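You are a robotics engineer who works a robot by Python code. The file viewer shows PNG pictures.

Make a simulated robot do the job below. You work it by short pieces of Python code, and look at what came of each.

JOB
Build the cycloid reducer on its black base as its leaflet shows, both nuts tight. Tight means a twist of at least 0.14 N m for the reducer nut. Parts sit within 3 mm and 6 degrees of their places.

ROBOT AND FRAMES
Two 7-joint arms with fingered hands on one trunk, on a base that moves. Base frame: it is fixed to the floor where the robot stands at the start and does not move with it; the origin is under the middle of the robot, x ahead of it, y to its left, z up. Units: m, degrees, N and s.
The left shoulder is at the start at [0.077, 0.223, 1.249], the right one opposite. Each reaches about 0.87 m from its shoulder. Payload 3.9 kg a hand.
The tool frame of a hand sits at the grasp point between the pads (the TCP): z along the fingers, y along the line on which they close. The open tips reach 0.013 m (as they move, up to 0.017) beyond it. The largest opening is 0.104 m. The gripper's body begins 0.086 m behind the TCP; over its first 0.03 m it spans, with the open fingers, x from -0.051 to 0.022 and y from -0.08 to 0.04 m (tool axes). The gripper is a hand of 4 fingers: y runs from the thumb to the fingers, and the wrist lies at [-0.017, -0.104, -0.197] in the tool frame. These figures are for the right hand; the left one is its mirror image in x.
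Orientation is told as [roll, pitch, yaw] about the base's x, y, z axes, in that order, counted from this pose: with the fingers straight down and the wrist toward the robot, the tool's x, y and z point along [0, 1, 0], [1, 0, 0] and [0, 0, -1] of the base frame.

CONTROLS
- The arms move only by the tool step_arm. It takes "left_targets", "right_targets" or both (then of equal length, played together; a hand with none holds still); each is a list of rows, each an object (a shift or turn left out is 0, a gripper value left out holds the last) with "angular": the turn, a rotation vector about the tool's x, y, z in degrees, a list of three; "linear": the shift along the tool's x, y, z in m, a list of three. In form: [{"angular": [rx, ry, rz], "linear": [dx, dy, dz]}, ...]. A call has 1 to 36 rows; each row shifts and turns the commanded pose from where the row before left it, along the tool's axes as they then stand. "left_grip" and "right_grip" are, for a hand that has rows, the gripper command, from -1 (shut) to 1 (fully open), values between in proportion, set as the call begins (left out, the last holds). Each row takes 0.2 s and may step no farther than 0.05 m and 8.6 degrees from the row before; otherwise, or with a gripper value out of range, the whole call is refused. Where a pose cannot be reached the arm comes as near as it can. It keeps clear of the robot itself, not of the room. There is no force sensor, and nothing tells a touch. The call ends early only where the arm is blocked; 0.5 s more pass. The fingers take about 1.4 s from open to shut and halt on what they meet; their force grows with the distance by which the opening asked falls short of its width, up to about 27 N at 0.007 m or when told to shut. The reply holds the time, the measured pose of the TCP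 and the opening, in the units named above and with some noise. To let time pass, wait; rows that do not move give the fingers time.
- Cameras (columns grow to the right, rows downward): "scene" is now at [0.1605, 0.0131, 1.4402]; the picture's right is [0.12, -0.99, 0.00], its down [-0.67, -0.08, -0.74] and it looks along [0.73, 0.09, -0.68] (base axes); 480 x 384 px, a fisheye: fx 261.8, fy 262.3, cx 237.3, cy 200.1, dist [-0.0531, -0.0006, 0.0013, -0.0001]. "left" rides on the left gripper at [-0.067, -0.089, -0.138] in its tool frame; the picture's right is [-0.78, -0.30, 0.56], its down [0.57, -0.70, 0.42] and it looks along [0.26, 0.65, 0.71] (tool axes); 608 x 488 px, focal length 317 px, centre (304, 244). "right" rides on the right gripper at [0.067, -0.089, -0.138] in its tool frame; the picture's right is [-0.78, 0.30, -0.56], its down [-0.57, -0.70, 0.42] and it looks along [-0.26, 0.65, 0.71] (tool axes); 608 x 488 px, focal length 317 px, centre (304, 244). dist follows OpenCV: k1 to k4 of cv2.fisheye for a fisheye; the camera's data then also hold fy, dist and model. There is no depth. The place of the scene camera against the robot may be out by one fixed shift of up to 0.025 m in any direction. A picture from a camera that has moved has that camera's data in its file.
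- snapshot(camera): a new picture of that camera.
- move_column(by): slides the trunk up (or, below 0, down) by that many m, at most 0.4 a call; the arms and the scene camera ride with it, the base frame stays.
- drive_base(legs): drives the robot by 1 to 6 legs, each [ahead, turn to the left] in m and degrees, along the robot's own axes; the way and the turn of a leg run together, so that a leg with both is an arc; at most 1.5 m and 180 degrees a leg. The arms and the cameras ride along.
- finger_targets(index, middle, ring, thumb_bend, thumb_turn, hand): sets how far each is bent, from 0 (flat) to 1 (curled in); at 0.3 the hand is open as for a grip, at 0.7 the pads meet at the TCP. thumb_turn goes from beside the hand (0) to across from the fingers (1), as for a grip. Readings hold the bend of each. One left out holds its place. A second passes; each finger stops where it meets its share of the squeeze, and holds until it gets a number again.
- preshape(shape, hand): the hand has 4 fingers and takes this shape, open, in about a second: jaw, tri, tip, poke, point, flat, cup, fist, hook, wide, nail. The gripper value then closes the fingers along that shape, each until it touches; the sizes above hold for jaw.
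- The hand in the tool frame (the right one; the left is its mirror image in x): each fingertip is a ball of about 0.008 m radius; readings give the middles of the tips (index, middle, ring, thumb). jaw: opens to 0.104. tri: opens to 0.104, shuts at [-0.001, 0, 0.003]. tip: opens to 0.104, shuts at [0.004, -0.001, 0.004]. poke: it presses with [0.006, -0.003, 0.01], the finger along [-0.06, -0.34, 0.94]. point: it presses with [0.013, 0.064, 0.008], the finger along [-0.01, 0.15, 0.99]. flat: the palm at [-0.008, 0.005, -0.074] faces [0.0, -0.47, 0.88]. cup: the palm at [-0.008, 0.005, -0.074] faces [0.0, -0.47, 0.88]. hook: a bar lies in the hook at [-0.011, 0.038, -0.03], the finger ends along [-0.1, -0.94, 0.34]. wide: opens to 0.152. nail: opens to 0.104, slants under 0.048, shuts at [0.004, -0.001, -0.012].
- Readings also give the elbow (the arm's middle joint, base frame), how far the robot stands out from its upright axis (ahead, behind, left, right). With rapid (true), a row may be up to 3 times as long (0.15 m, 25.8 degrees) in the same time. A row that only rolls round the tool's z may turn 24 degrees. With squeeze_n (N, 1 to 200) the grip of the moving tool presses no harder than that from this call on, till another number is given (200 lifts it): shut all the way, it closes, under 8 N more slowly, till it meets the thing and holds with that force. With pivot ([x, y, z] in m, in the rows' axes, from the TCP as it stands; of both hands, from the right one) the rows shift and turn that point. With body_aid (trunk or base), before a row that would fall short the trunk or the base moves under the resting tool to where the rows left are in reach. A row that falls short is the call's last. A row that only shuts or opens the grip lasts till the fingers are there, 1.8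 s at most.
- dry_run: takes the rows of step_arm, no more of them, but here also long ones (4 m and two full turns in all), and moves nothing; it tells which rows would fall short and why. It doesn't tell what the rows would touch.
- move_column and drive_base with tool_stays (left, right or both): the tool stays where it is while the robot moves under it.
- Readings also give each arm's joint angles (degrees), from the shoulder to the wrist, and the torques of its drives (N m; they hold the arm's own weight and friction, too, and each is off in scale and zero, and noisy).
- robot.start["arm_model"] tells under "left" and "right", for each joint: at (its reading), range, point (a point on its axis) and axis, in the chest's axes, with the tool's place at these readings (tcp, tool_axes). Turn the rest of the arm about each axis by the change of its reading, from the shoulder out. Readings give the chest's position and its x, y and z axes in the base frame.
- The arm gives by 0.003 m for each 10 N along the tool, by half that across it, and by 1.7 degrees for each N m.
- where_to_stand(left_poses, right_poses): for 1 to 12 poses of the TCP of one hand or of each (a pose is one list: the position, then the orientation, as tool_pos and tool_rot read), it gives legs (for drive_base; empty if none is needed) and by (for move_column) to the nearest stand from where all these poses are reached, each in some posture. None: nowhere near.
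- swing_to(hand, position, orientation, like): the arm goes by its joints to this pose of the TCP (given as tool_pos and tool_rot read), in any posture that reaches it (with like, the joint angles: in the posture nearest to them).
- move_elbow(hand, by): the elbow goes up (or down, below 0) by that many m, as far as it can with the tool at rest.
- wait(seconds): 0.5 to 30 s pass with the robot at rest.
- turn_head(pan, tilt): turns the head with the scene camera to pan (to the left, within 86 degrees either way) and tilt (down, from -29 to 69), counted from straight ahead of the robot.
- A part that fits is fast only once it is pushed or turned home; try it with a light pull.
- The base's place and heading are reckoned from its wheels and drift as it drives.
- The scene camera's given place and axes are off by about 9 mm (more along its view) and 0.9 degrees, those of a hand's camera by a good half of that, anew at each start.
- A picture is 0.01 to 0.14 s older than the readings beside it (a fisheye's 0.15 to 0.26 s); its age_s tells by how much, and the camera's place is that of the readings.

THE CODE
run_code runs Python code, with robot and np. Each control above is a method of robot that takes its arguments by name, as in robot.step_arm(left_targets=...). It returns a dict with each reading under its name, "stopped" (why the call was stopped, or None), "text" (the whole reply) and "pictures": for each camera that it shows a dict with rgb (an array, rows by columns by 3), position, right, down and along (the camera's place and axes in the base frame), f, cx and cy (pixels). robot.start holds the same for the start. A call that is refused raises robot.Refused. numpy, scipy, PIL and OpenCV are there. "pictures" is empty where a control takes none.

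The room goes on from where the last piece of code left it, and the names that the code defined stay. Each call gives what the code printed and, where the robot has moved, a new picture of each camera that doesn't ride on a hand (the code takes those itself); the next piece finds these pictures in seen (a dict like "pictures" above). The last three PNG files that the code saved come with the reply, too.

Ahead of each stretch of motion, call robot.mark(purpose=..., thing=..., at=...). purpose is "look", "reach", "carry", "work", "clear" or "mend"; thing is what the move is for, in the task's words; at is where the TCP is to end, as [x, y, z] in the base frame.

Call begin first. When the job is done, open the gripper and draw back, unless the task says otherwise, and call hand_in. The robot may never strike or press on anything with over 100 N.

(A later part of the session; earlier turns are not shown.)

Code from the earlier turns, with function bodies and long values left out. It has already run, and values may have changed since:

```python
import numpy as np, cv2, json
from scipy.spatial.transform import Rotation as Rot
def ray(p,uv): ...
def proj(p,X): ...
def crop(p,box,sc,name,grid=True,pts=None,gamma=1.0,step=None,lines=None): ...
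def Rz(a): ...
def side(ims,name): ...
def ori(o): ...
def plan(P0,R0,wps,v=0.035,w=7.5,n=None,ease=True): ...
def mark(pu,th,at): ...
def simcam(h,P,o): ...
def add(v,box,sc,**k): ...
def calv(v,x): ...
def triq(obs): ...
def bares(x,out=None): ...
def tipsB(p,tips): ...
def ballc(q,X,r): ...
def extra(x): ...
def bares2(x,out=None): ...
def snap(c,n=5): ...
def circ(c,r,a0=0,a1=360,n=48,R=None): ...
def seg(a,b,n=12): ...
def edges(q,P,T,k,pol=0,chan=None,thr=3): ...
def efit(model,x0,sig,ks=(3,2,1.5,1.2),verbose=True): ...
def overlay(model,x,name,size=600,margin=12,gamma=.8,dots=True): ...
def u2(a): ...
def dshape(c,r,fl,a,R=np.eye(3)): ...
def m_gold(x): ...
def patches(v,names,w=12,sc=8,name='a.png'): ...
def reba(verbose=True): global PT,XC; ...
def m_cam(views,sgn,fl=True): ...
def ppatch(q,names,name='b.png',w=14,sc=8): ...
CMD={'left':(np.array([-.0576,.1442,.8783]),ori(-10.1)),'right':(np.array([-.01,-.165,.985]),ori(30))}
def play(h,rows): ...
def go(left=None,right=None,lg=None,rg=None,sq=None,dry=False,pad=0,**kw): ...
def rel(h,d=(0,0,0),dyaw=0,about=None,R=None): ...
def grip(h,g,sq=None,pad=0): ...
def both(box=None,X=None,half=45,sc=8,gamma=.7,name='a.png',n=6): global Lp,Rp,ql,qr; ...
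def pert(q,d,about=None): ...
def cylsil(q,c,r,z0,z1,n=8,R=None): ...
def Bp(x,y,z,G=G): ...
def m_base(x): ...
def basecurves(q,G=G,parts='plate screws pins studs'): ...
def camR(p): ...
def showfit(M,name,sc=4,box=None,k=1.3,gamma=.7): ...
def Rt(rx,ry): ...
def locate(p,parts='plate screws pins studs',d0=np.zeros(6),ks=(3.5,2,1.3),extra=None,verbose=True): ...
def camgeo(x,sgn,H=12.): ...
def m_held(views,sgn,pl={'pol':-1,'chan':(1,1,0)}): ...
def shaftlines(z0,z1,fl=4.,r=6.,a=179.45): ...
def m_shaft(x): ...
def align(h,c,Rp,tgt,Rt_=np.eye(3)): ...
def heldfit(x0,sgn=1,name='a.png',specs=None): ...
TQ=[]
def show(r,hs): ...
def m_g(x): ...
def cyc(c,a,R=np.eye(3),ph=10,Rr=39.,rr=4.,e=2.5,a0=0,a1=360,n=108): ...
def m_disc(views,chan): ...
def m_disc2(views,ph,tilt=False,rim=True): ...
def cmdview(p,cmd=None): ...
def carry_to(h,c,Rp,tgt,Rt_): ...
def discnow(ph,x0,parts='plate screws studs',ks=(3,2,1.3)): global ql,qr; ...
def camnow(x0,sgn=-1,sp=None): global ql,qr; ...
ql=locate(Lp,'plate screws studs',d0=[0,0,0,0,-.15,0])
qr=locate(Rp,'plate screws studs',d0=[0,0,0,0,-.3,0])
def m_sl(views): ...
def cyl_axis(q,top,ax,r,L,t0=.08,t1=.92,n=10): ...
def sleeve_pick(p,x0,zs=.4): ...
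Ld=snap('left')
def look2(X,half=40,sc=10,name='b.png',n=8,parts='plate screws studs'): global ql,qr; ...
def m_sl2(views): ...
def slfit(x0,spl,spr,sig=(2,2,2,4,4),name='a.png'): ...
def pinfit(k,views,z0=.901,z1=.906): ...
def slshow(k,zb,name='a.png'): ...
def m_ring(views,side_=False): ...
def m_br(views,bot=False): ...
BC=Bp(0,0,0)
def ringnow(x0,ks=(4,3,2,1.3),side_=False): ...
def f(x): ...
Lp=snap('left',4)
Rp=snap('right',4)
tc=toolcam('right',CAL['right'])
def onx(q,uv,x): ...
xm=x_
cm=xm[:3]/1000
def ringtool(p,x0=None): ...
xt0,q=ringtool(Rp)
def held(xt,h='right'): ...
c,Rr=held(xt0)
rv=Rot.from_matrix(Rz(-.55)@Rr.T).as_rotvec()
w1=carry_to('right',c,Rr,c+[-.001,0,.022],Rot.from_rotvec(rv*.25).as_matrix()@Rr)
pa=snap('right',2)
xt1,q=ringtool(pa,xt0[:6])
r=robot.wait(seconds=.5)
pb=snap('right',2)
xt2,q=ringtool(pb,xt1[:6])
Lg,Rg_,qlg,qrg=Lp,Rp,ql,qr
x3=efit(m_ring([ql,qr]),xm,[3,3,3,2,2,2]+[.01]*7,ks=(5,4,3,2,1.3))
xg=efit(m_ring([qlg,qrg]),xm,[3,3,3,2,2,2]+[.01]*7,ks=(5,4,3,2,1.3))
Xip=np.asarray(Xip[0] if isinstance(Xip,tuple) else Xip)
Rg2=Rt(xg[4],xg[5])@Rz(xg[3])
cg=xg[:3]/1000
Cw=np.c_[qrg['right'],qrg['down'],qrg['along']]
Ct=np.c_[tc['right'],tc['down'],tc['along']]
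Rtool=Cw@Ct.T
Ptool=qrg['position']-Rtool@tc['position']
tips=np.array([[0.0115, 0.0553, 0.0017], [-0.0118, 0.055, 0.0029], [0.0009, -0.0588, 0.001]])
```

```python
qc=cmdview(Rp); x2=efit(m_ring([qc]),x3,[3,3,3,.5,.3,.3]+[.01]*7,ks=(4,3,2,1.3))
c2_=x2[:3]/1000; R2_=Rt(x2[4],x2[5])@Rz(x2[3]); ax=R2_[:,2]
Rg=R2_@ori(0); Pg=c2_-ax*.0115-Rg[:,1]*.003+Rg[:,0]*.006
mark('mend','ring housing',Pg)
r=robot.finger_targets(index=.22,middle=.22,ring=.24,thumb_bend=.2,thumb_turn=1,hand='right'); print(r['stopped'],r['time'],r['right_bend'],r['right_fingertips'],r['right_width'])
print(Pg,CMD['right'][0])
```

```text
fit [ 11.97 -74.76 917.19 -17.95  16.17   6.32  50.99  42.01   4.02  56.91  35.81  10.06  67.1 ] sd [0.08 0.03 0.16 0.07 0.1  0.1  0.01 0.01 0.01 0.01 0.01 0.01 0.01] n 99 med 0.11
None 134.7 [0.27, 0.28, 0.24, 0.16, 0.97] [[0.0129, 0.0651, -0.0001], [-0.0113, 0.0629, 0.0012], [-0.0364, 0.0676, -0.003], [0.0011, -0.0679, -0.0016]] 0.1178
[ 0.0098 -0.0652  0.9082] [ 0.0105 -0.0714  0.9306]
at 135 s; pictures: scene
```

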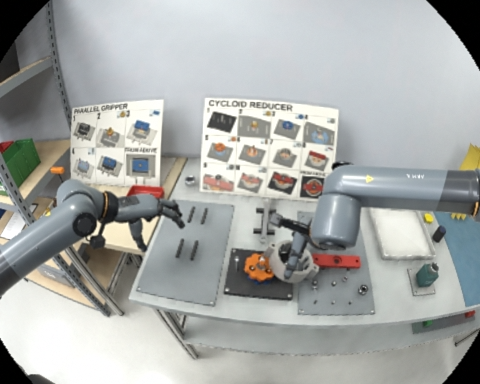

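```python
Pg=c2_-ax*.0115-Rg[:,1]*.001+Rg[:,0]*.006
mark('mend','ring housing',Pg)
r=go(right=[(Pg+ax*.013+Rg[:,1]*.003,Rg),(Pg,Rg)],v=.008,sq=200)
rA=r
r=robot.finger_targets(index=.6,middle=.6,ring=.6,thumb_bend=.6,hand='right'); show(r,['right']); print(r['stopped'],r['time'],r['right_bend'])
rB=r
look2(cm,half=110,sc=3,n=3)
xt0,q=ringtool(Rp,[1,-6,11.5,0,0,0]); showfit(m_ring([q])(xt0),'a.png',4)
xg=efit(m_ring([ql,qr]),x3,[3,3,3,2,2,2]+[.01]*7,ks=(5,4,3,2,1.3))
```

```text
right at [ 11.4 -64.1 908.5] err [-0.3  1.6  0.7] rpy [ 13.73  11.03 -16.58] w 0.1241 q [81.9, 59.0, -94.5, 107.7, -121.9, 54.9, -77.2] tips [[13.2, 69.9, -1.5], [-11.4, 73.8, 0.7], [-36.4, 67.6, -3.0], [0.2, -69.5, -1.8]]
   tq [14.07, 3.43, 7.21, -0.89, 0.27, -0.17, -0.11]
right at [ 12.  -63.7 909.3] err [0.3 2.  1.5] rpy [ 13.79  10.82 -16.73] w 0.1017 q [82.0, 59.1, -94.5, 107.8, -121.8, 55.0, -77.1] tips [[12.4, 58.8, 3.1], [-10.6, 57.3, 4.6], [-34.0, 51.4, 2.1], [-7.4, -55.7, 2.9]]
   tq [12.23, 2.81, 5.91, -1.55, 0.49, -0.32, -0.08]
None 137.4 [0.31, 0.31, 0.36, 0.35, 1.0]
left view shift [ 0.03 -0.87  1.22 -0.16 -0.19  0.03] n 161 inl 113 med 0.23
right view shift [ 0.08 -1.31 -0.01  0.14 -0.17  0.15] n 123 inl 104 med 0.17
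fit [ 0.6  -8.77 13.04  2.65 -0.89  0.54 51.   42.    4.01 56.9  35.8  10.06 67.1 ] sd [0.07 0.04 0.09 0.07 0.14 0.07 0.01 0.01 0.01 0.01 0.01 0.01 0.01] n 109 med 0.19
fit [ 11.28 -76.93 919.56 -18.52  15.62   6.99  50.99  42.01   4.01  56.91  35.81  10.06  67.1 ] sd [0.03 0.03 0.05 0.2  0.05 0.06 0.01 0.01 0.01 0.01 0.01 0.01 0.01] n 215 med 0.29
at 137 s; pictures: scene, b.png, a.png
```

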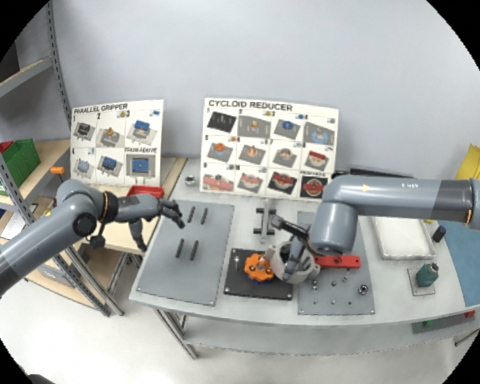

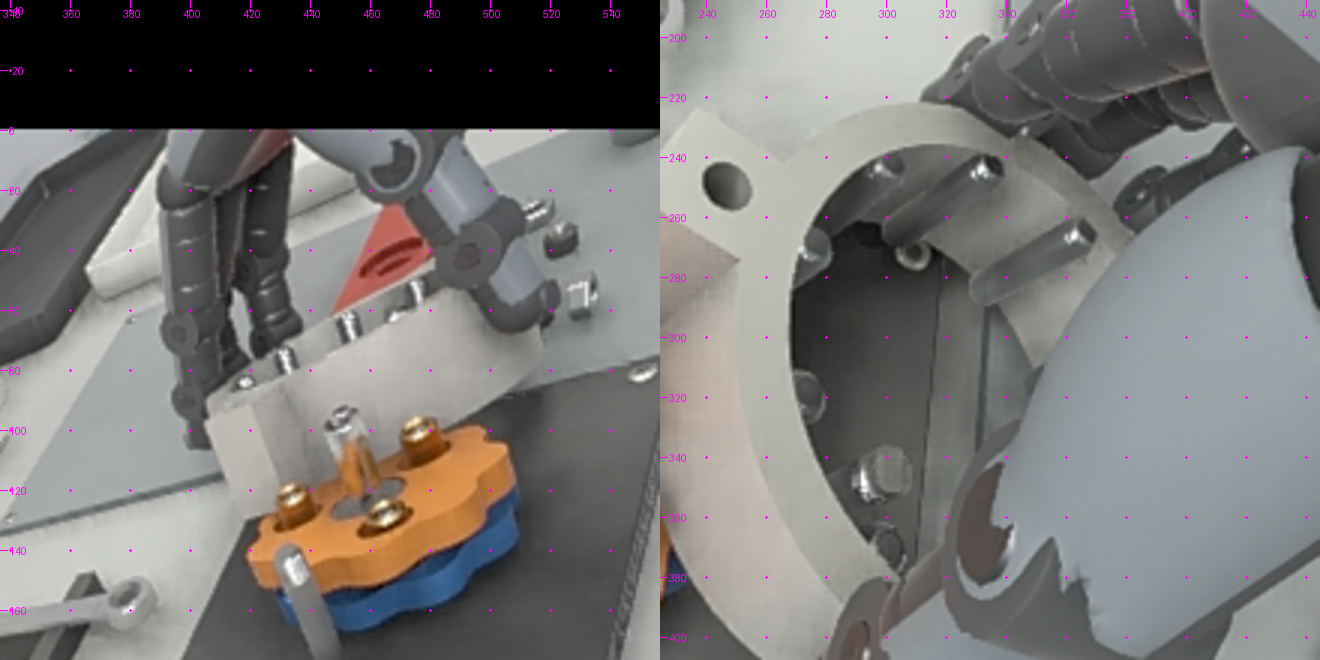

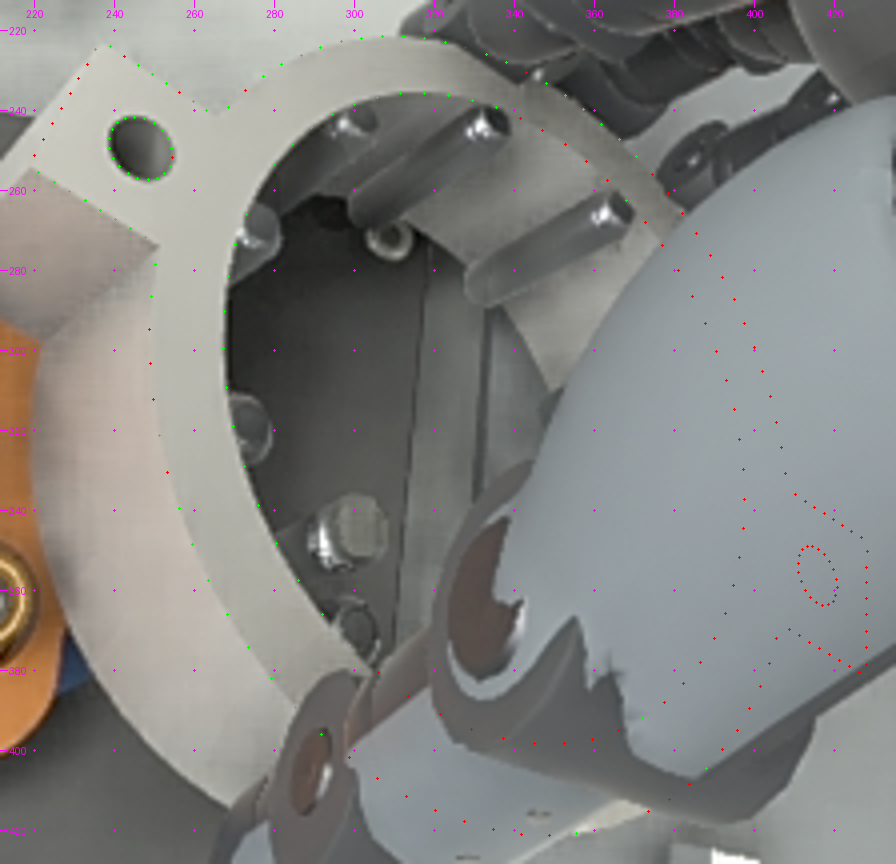

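```python
w1=rel('right',(0,0,8))
mark('mend','ring housing',w1[0])
r=go(right=[w1],v=.004); rC=r; print(r['right_bend'],r['time'])
look2(cm,half=110,sc=3,n=2)
xt1,q=ringtool(Rp,xt0[:6]); showfit(m_ring([q])(xt1),'a.png',4)
xg=efit(m_ring([ql,qr]),xg+np.r_[0,0,4,np.zeros(10)],[3,3,3,2,2,2]+[.01]*7,ks=(6,5,4,3,2,1.3))
```

```text
right at [ 12.  -64.1 914.8] err [ 0.3  1.7 -1. ] rpy [ 13.69  10.95 -16.71] w 0.1003 q [82.5, 59.6, -94.2, 108.2, -121.2, 55.4, -77.4] tips [[11.9, 57.9, 2.7], [-10.6, 57.3, 4.6], [-34.1, 52.4, 2.1], [-7.4, -55.7, 2.9]]
   tq [16.19, 3.73, 8.96, -1.37, 0.53, -0.47, -0.12]
[0.32, 0.31, 0.36, 0.36, 1.0] 138.5
left view shift [ 0.01 -0.93  1.18 -0.07 -0.24  0.08] n 160 inl 115 med 0.2
right view shift [ 0.36 -0.91 -0.63  0.17 -0.26  0.  ] n 131 inl 113 med 0.17
fit [ 0.89 -8.49 11.87  2.79 -3.18  0.9  50.99 42.01  4.01 56.9  35.8  10.06 67.1 ] sd [0.06 0.04 0.09 0.07 0.12 0.08 0.01 0.01 0.01 0.01 0.01 0.01 0.01] n 111 med 0.21
fit [ 11.76 -76.4  923.26 -21.01  13.41   8.13  50.99  42.01   4.01  56.9   35.81  10.06  67.1 ] sd [0.03 0.03 0.04 0.09 0.05 0.05 0.01 0.01 0.01 0.01 0.01 0.01 0.01] n 205 med 0.26
at 138 s; pictures: scene, b.png, a.png
```

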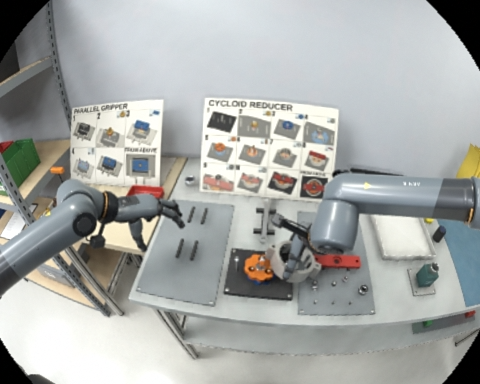

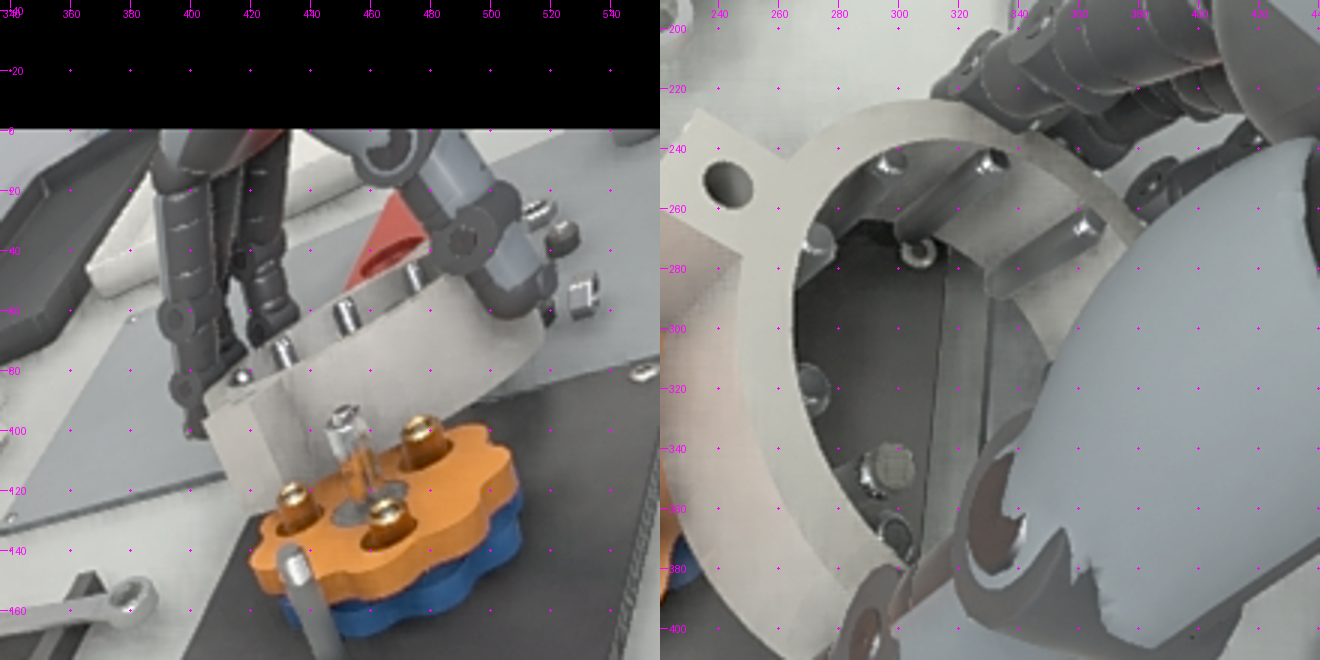

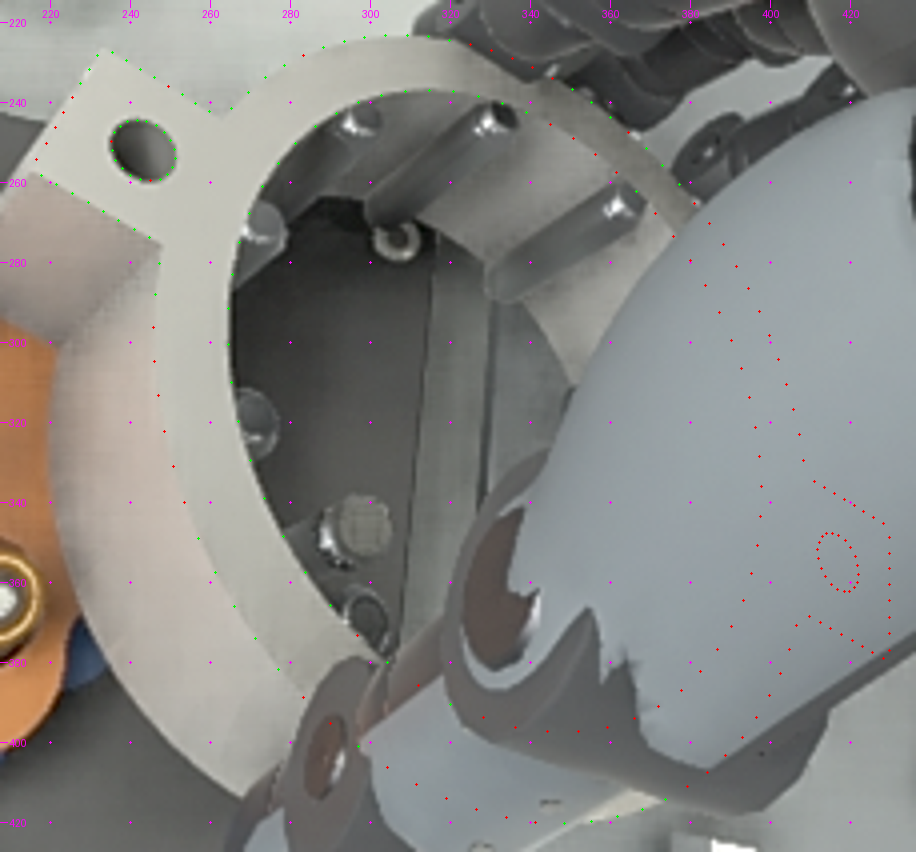

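```python
Lnow=snap('left',6)
bx=(410,85,520,175)
side([crop(Ld,bx,8,None,gamma=.8),crop(Lg,bx,8,None,gamma=.8)],'a.png')
crop(Lnow,bx,10,'b.png',gamma=.8)
Rn=snap('right',4); crop(Rn,(90,230,290,440),5,'c.png',gamma=.8)
```

```text
at 138 s; pictures: a.png, b.png, c.png
```

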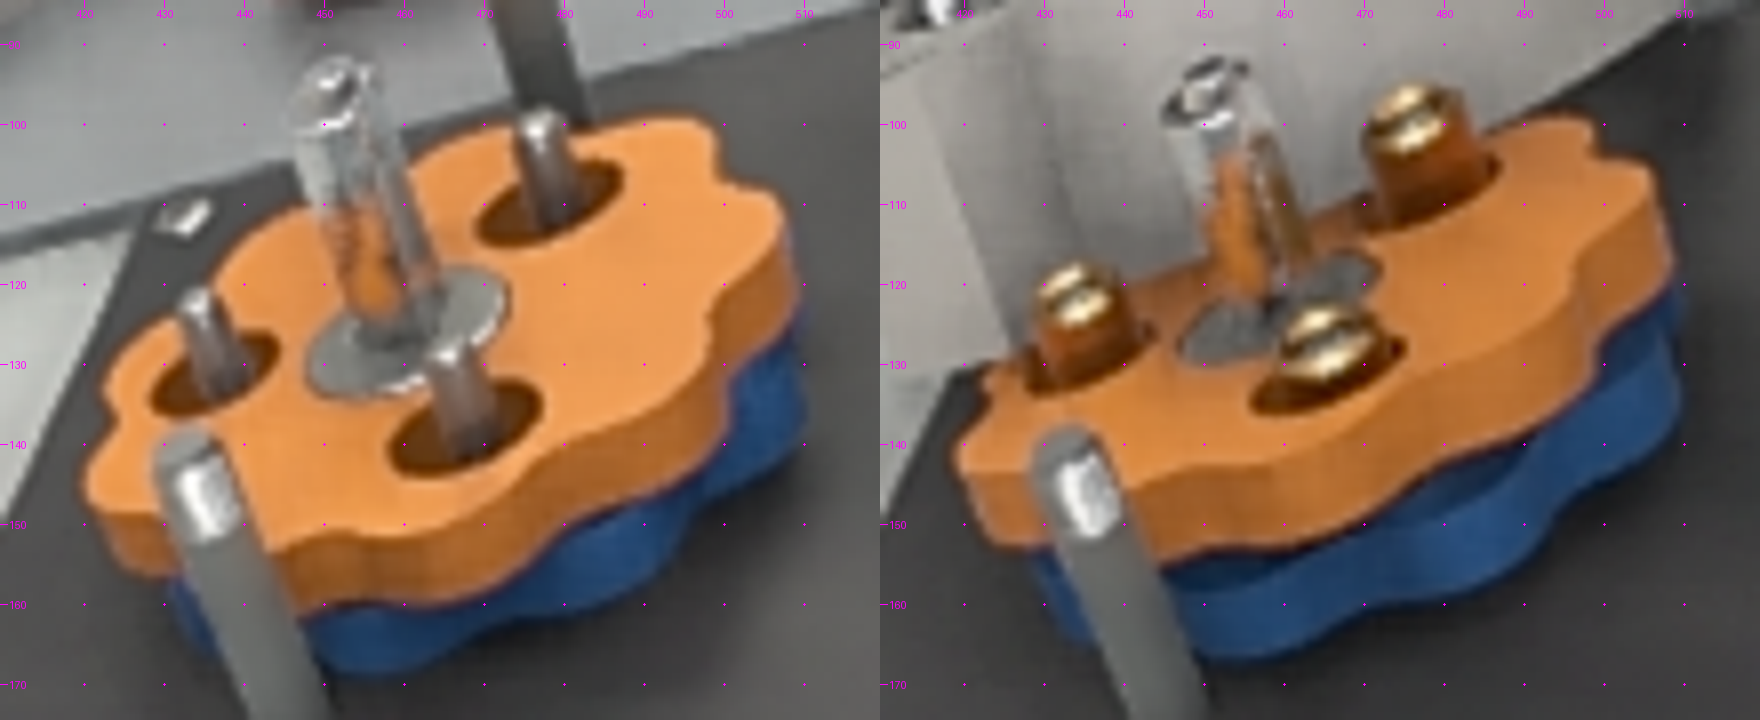

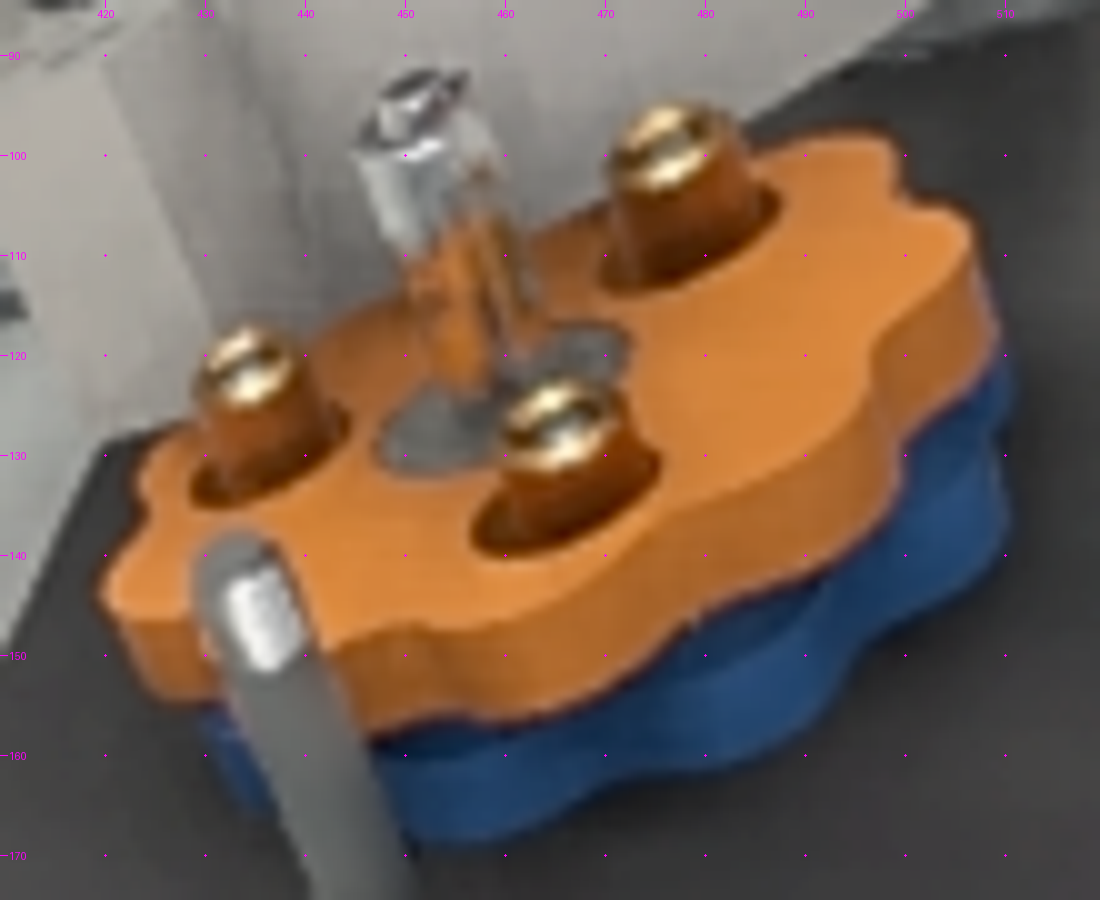

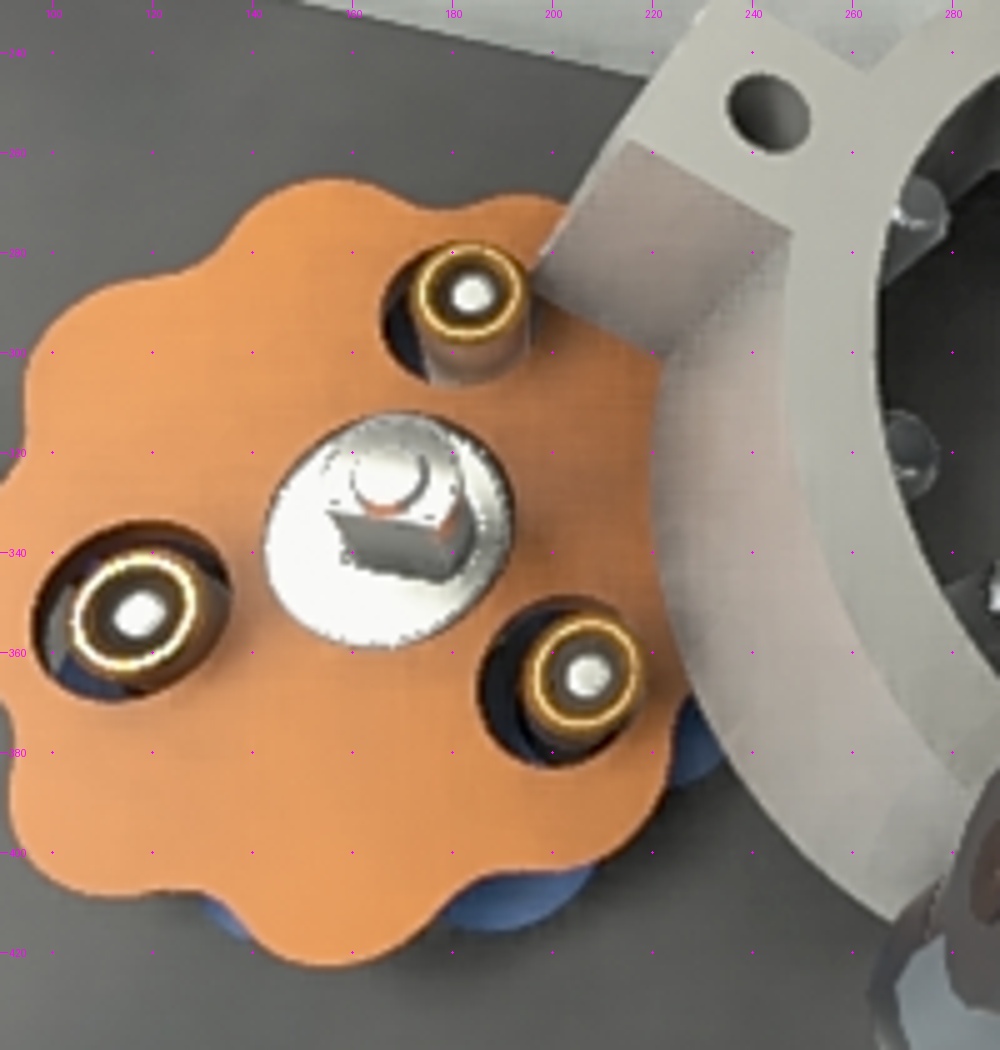

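```python
c,Rr=held(xt1)
rv=Rot.from_matrix(Rz(-.55)@Rr.T).as_rotvec()
w1=carry_to('right',c,Rr,c+[0,0,.017],Rot.from_rotvec(rv*.2).as_matrix()@Rr)
mark('mend','ring housing',w1[0])
r=go(right=[w1],v=.006); rD=r; print(r['right_bend'],r['time'])
pa=snap('right',2)
xt2,q=ringtool(pa,xt1[:6]); showfit(m_ring([q])(xt2),'a.png',4)
crop(snap('left',2),(370,0,550,180),5,'b.png',gamma=.7)
```

```text
right at [ 12.  -63.7 933.1] err [0.5 2.5 0.8] rpy [ 11.78   8.77 -14.29] w 0.0999 q [84.8, 60.4, -93.9, 110.1, -120.9, 57.4, -79.9] tips [[11.9, 57.9, 2.7], [-10.6, 57.3, 4.6], [-34.1, 52.4, 2.1], [-7.4, -55.7, 2.9]]
   tq [15.72, 4.72, 8.52, -0.99, 0.25, -0.37, -0.02]
[0.32, 0.31, 0.36, 0.36, 1.0] 139.8
fit [ 0.84 -8.39 11.89  2.75 -4.37  1.27 50.99 42.01  4.01 56.9  35.8  10.06 67.1 ] sd [0.05 0.04 0.08 0.07 0.12 0.08 0.01 0.01 0.01 0.01 0.01 0.01 0.01] n 108 med 0.19
at 140 s; pictures: scene, a.png, b.png
```

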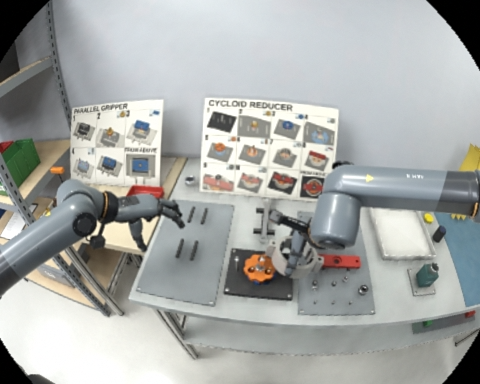

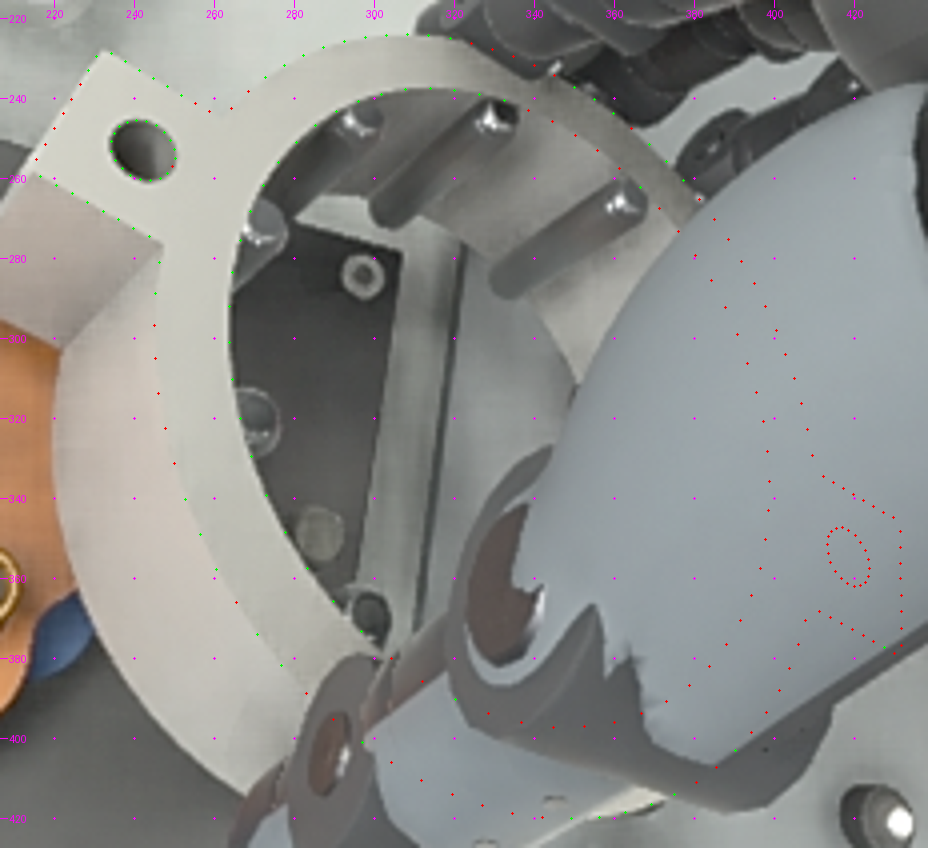

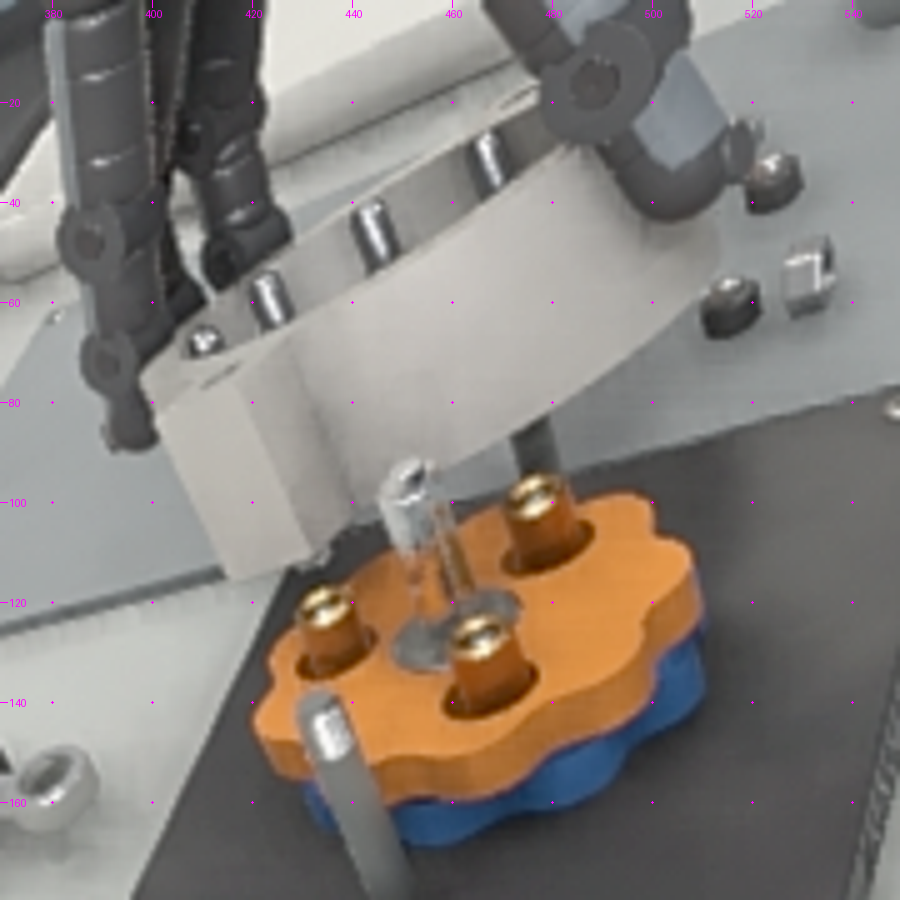

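```python
c,Rr=held(xt2); print(c)
RT=Rz(-.55); rv=Rot.from_matrix(RT@Rr.T).as_rotvec(); part=lambda f:Rot.from_rotvec(rv*f).as_matrix()@Rr
tg=np.array([BC[0],BC[1],.973]); print(BC)
W=[carry_to('right',c,Rr,c+[-.001,0,.022],part(.7)),carry_to('right',c,Rr,[c[0]-.003,c[1]+.004,.975],part(1)),carry_to('right',c,Rr,[0,-.035,.976],part(1)),carry_to('right',c,Rr,tg,RT)]
mark('carry','ring housing',W[-1][0])
r=go(right=W,v=.014,w=4); print(r['right_bend'],r['time'])
look2(tg-[0,0,.02],half=120,sc=3,n=4)
xt3,q=ringtool(Rp,xt2[:6])
x4=ringnow(np.r_[tg*1000,-.55,0,0],ks=(5,4,3,2,1.3),side_=True)
```

```text
[ 0.0111 -0.077   0.942 ]
[-0.0105  0.0015  0.    ]
right at [-10.7  12.5 961.4] err [-0.1  1.7 -0.4] rpy [ 4.43 -1.28 -3.48] w 0.0998 q [91.2, 46.3, -92.3, 112.1, -128.5, 69.7, -77.5] tips [[11.9, 57.9, 2.7], [-10.6, 57.3, 4.6], [-34.1, 52.4, 2.1], [-7.4, -55.7, 2.9]]
   tq [15.77, 4.3, 9.3, -1.83, -0.28, -0.04, 0.06]
[0.32, 0.31, 0.36, 0.36, 1.0] 142.4
left view shift [ 0.1  -0.74  0.85  0.14 -0.21  0.14] n 138 inl 104 med 0.19
right view shift [ 2.46 -0.18  0.09 -0.01 -0.06  0.2 ] n 141 inl 104 med 0.17
fit [ 0.89 -8.49 11.55  2.89 -4.01  1.12 51.   42.01  4.01 56.9  35.8  10.06 67.1 ] sd [0.05 0.04 0.09 0.07 0.11 0.07 0.01 0.01 0.01 0.01 0.01 0.01 0.01] n 121 med 0.16
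fit [ -8.63   2.96 972.67  -0.3    0.65  -0.32  50.99  42.01   4.01  56.9   35.8   10.05  67.1 ] sd [0.02 0.02 0.02 0.03 0.02 0.04 0.01 0.01 0.01 0.01 0.01 0.01 0.01] n 340 med 0.15
at 142 s; pictures: scene, b.png, a.png
```

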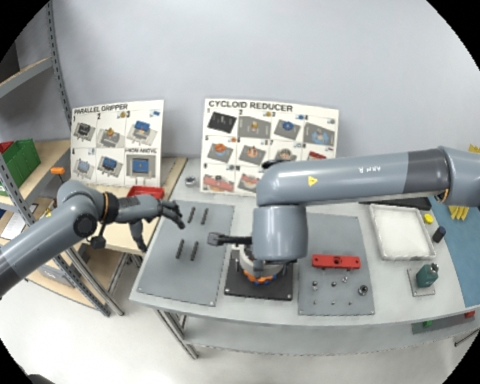

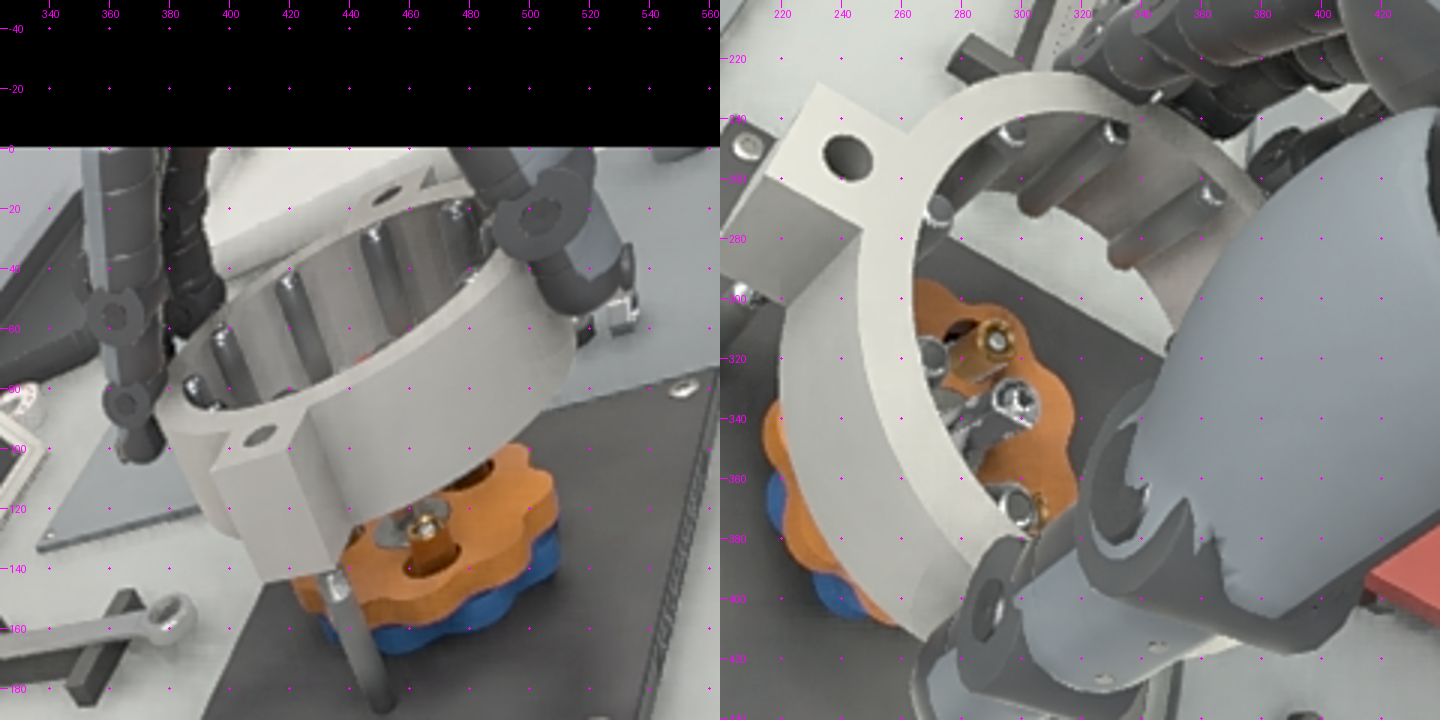

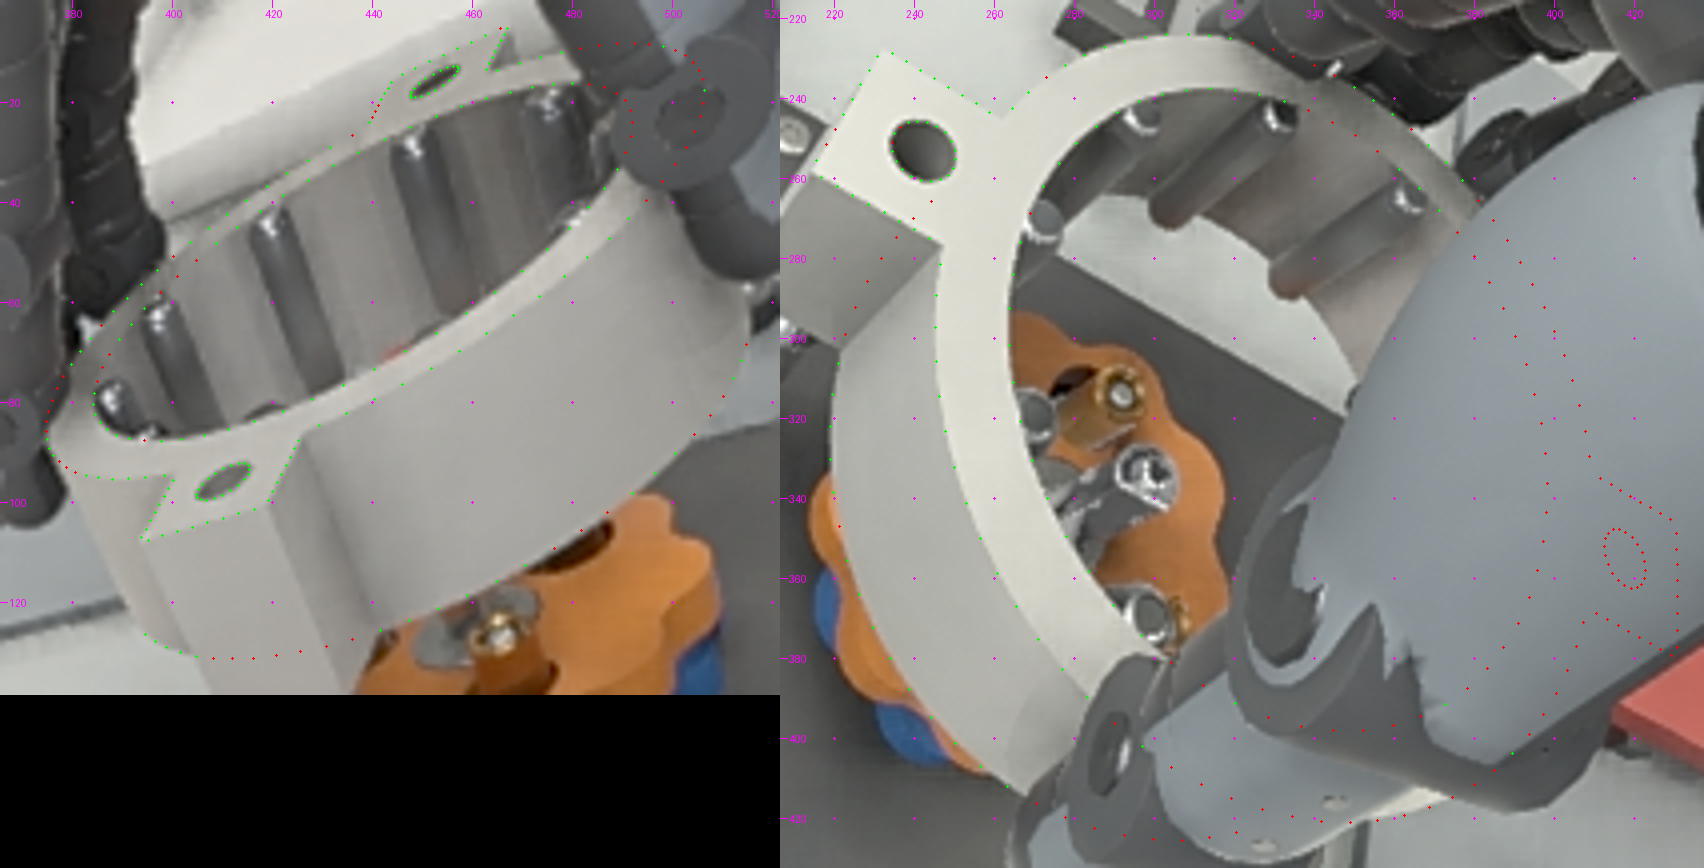

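```python
def fixto(h,x,tgt,Rtg):
    return carry_to_meas(h,x[:3]/1000,Rt(x[4],x[5])@Rz(x[3]),tgt,Rtg)
def carry_to_meas(h,c,Rp_,tgt,Rtg):
    D=Rtg@Rp_.T; P,R0=CMD[h]; return (np.asarray(tgt)+D@(P-c),D@R0)
w1=fixto('right',x4,[BC[0],BC[1],.9675],RT)
mark('carry','ring housing',w1[0])
r=go(right=[w1],v=.004)
look2(tg-[0,0,.025],half=120,sc=3,n=6)
x4=ringnow(np.r_[BC[:2]*1000,967.5,-.55,0,0],ks=(3,2,1.3),side_=True)
def lugs(x,z=None):
    R=Rt(x[4],x[5])@Rz(x[3])
    for s in(1,-1): print('hole bottom - stud',((x[:3]/1000+R@[0,s*.057,-.036]-Bp(0,s*57,930))*1000).round(2))
print(Bp(0,57,930)); lugs(x4)
```

```text
right at [-11.   11.2 957.8] err [1.5 2.  1.2] rpy [ 3.59 -0.76 -3.46] w 0.0998 q [91.1, 45.9, -92.6, 111.9, -128.2, 70.0, -77.9] tips [[11.9, 57.9, 2.7], [-10.6, 57.3, 4.6], [-34.1, 52.4, 2.1], [-5.5, -55.9, 1.9]]
   tq [16.09, 4.25, 9.13, -2.47, -0.16, -0.04, 0.03]
left view shift [ 0.08 -0.93  1.06  0.01 -0.18  0.08] n 137 inl 101 med 0.19
right view shift [ 0.73 -0.38 -0.47 -0.   -0.14  0.15] n 140 inl 105 med 0.16
fit [-10.54   1.67 968.67  -0.38  -0.26   0.2   50.99  42.01   4.01  56.9   35.8   10.05  67.1 ] sd [0.02 0.02 0.02 0.03 0.03 0.04 0.01 0.01 0.01 0.01 0.01 0.01 0.01] n 338 med 0.13
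[-0.01    0.0585  0.93  ]
hole bottom - stud [-0.3  -0.01  2.41]
hole bottom - stud [ 0.03 -0.01  2.94]
at 143 s; pictures: scene, b.png, a.png
```

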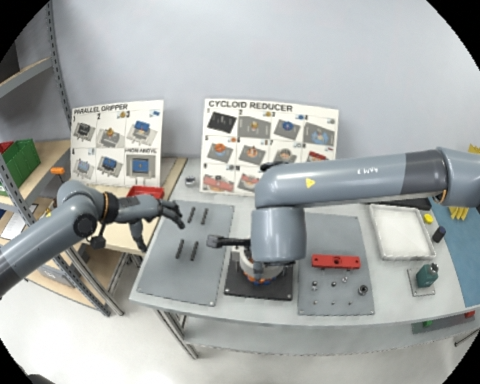

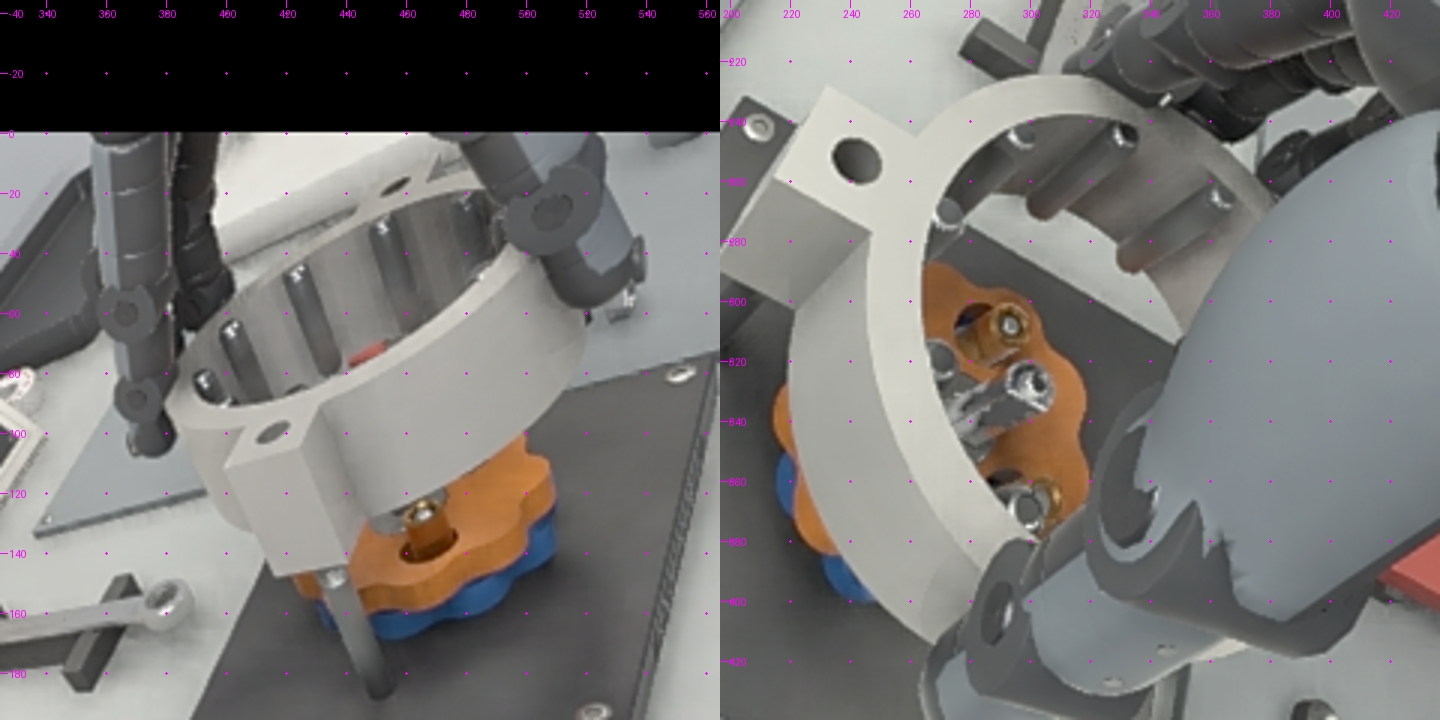

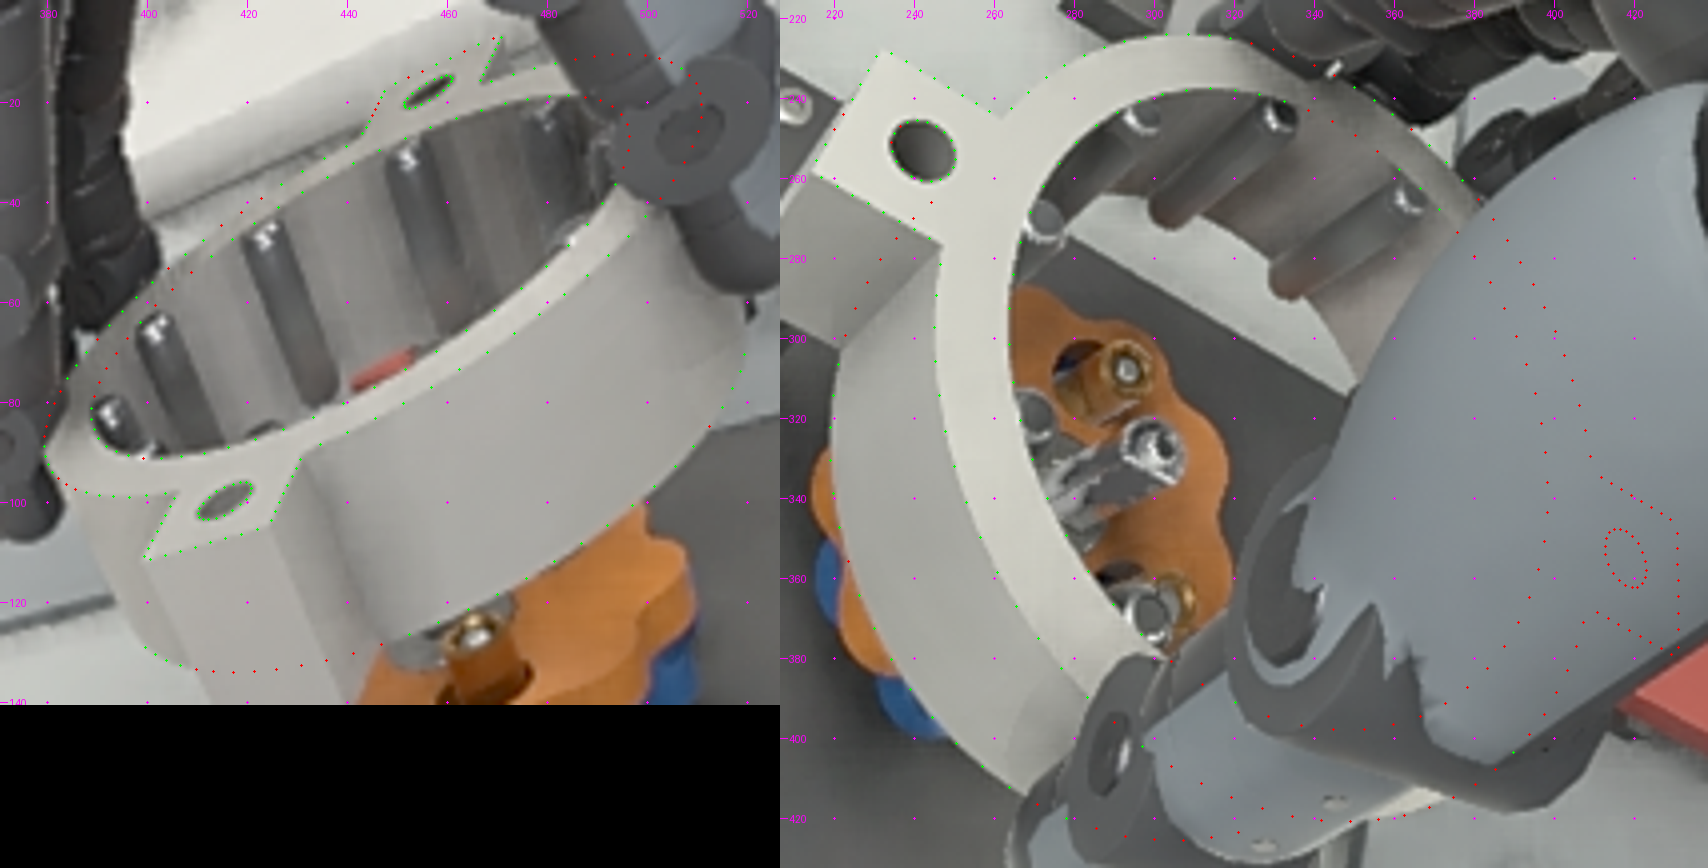

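```python
w1=fixto('right',x4,[BC[0],BC[1],.9585],Rt(-.1,.1)@Rz(-.5))
mark('carry','ring housing',w1[0])
r=go(right=[w1],v=.003)
look2(np.r_[BC[:2],.94],half=120,sc=3,n=4)
x4=ringnow(np.r_[BC[:2]*1000,959.5,-.55,0,0],ks=(5,4,3,2,1.3),side_=True); lugs(x4)
xt3,q=ringtool(Rp,xt3[:6])
```

```text
right at [-11.2  11.6 947.6] err [1.3 2.5 1.2] rpy [ 4.02 -0.97 -3.76] w 0.0998 q [90.1, 45.2, -93.2, 111.4, -129.8, 69.6, -76.7] tips [[11.9, 57.1, 3.4], [-10.6, 57.3, 4.6], [-34.1, 52.4, 2.1], [-6.4, -55.9, 2.5]]
   tq [16.11, 3.4, 8.77, -2.7, -0.42, 0.07, 0.06]
left view shift [ 0.02 -0.88  1.21 -0.04 -0.17  0.05] n 138 inl 103 med 0.17
right view shift [ 1.22 -0.99  0.09 -0.19 -0.31  0.17] n 137 inl 100 med 0.15
fit [-10.55   1.64 959.04  -0.52   0.05   0.05  50.99  42.01   4.01  56.9   35.8   10.06  67.1 ] sd [0.02 0.02 0.03 0.03 0.03 0.04 0.01 0.01 0.01 0.01 0.01 0.01 0.01] n 336 med 0.18
hole bottom - stud [-0.08  0.15 -6.91]
hole bottom - stud [-0.01  0.15 -7.  ]
fit [ 0.81 -8.5  11.51  2.94 -3.95  1.15 50.99 42.01  4.01 56.9  35.8  10.06 67.1 ] sd [0.05 0.04 0.08 0.06 0.11 0.07 0.01 0.01 0.01 0.01 0.01 0.01 0.01] n 123 med 0.14
at 145 s; pictures: scene, b.png, a.png
```

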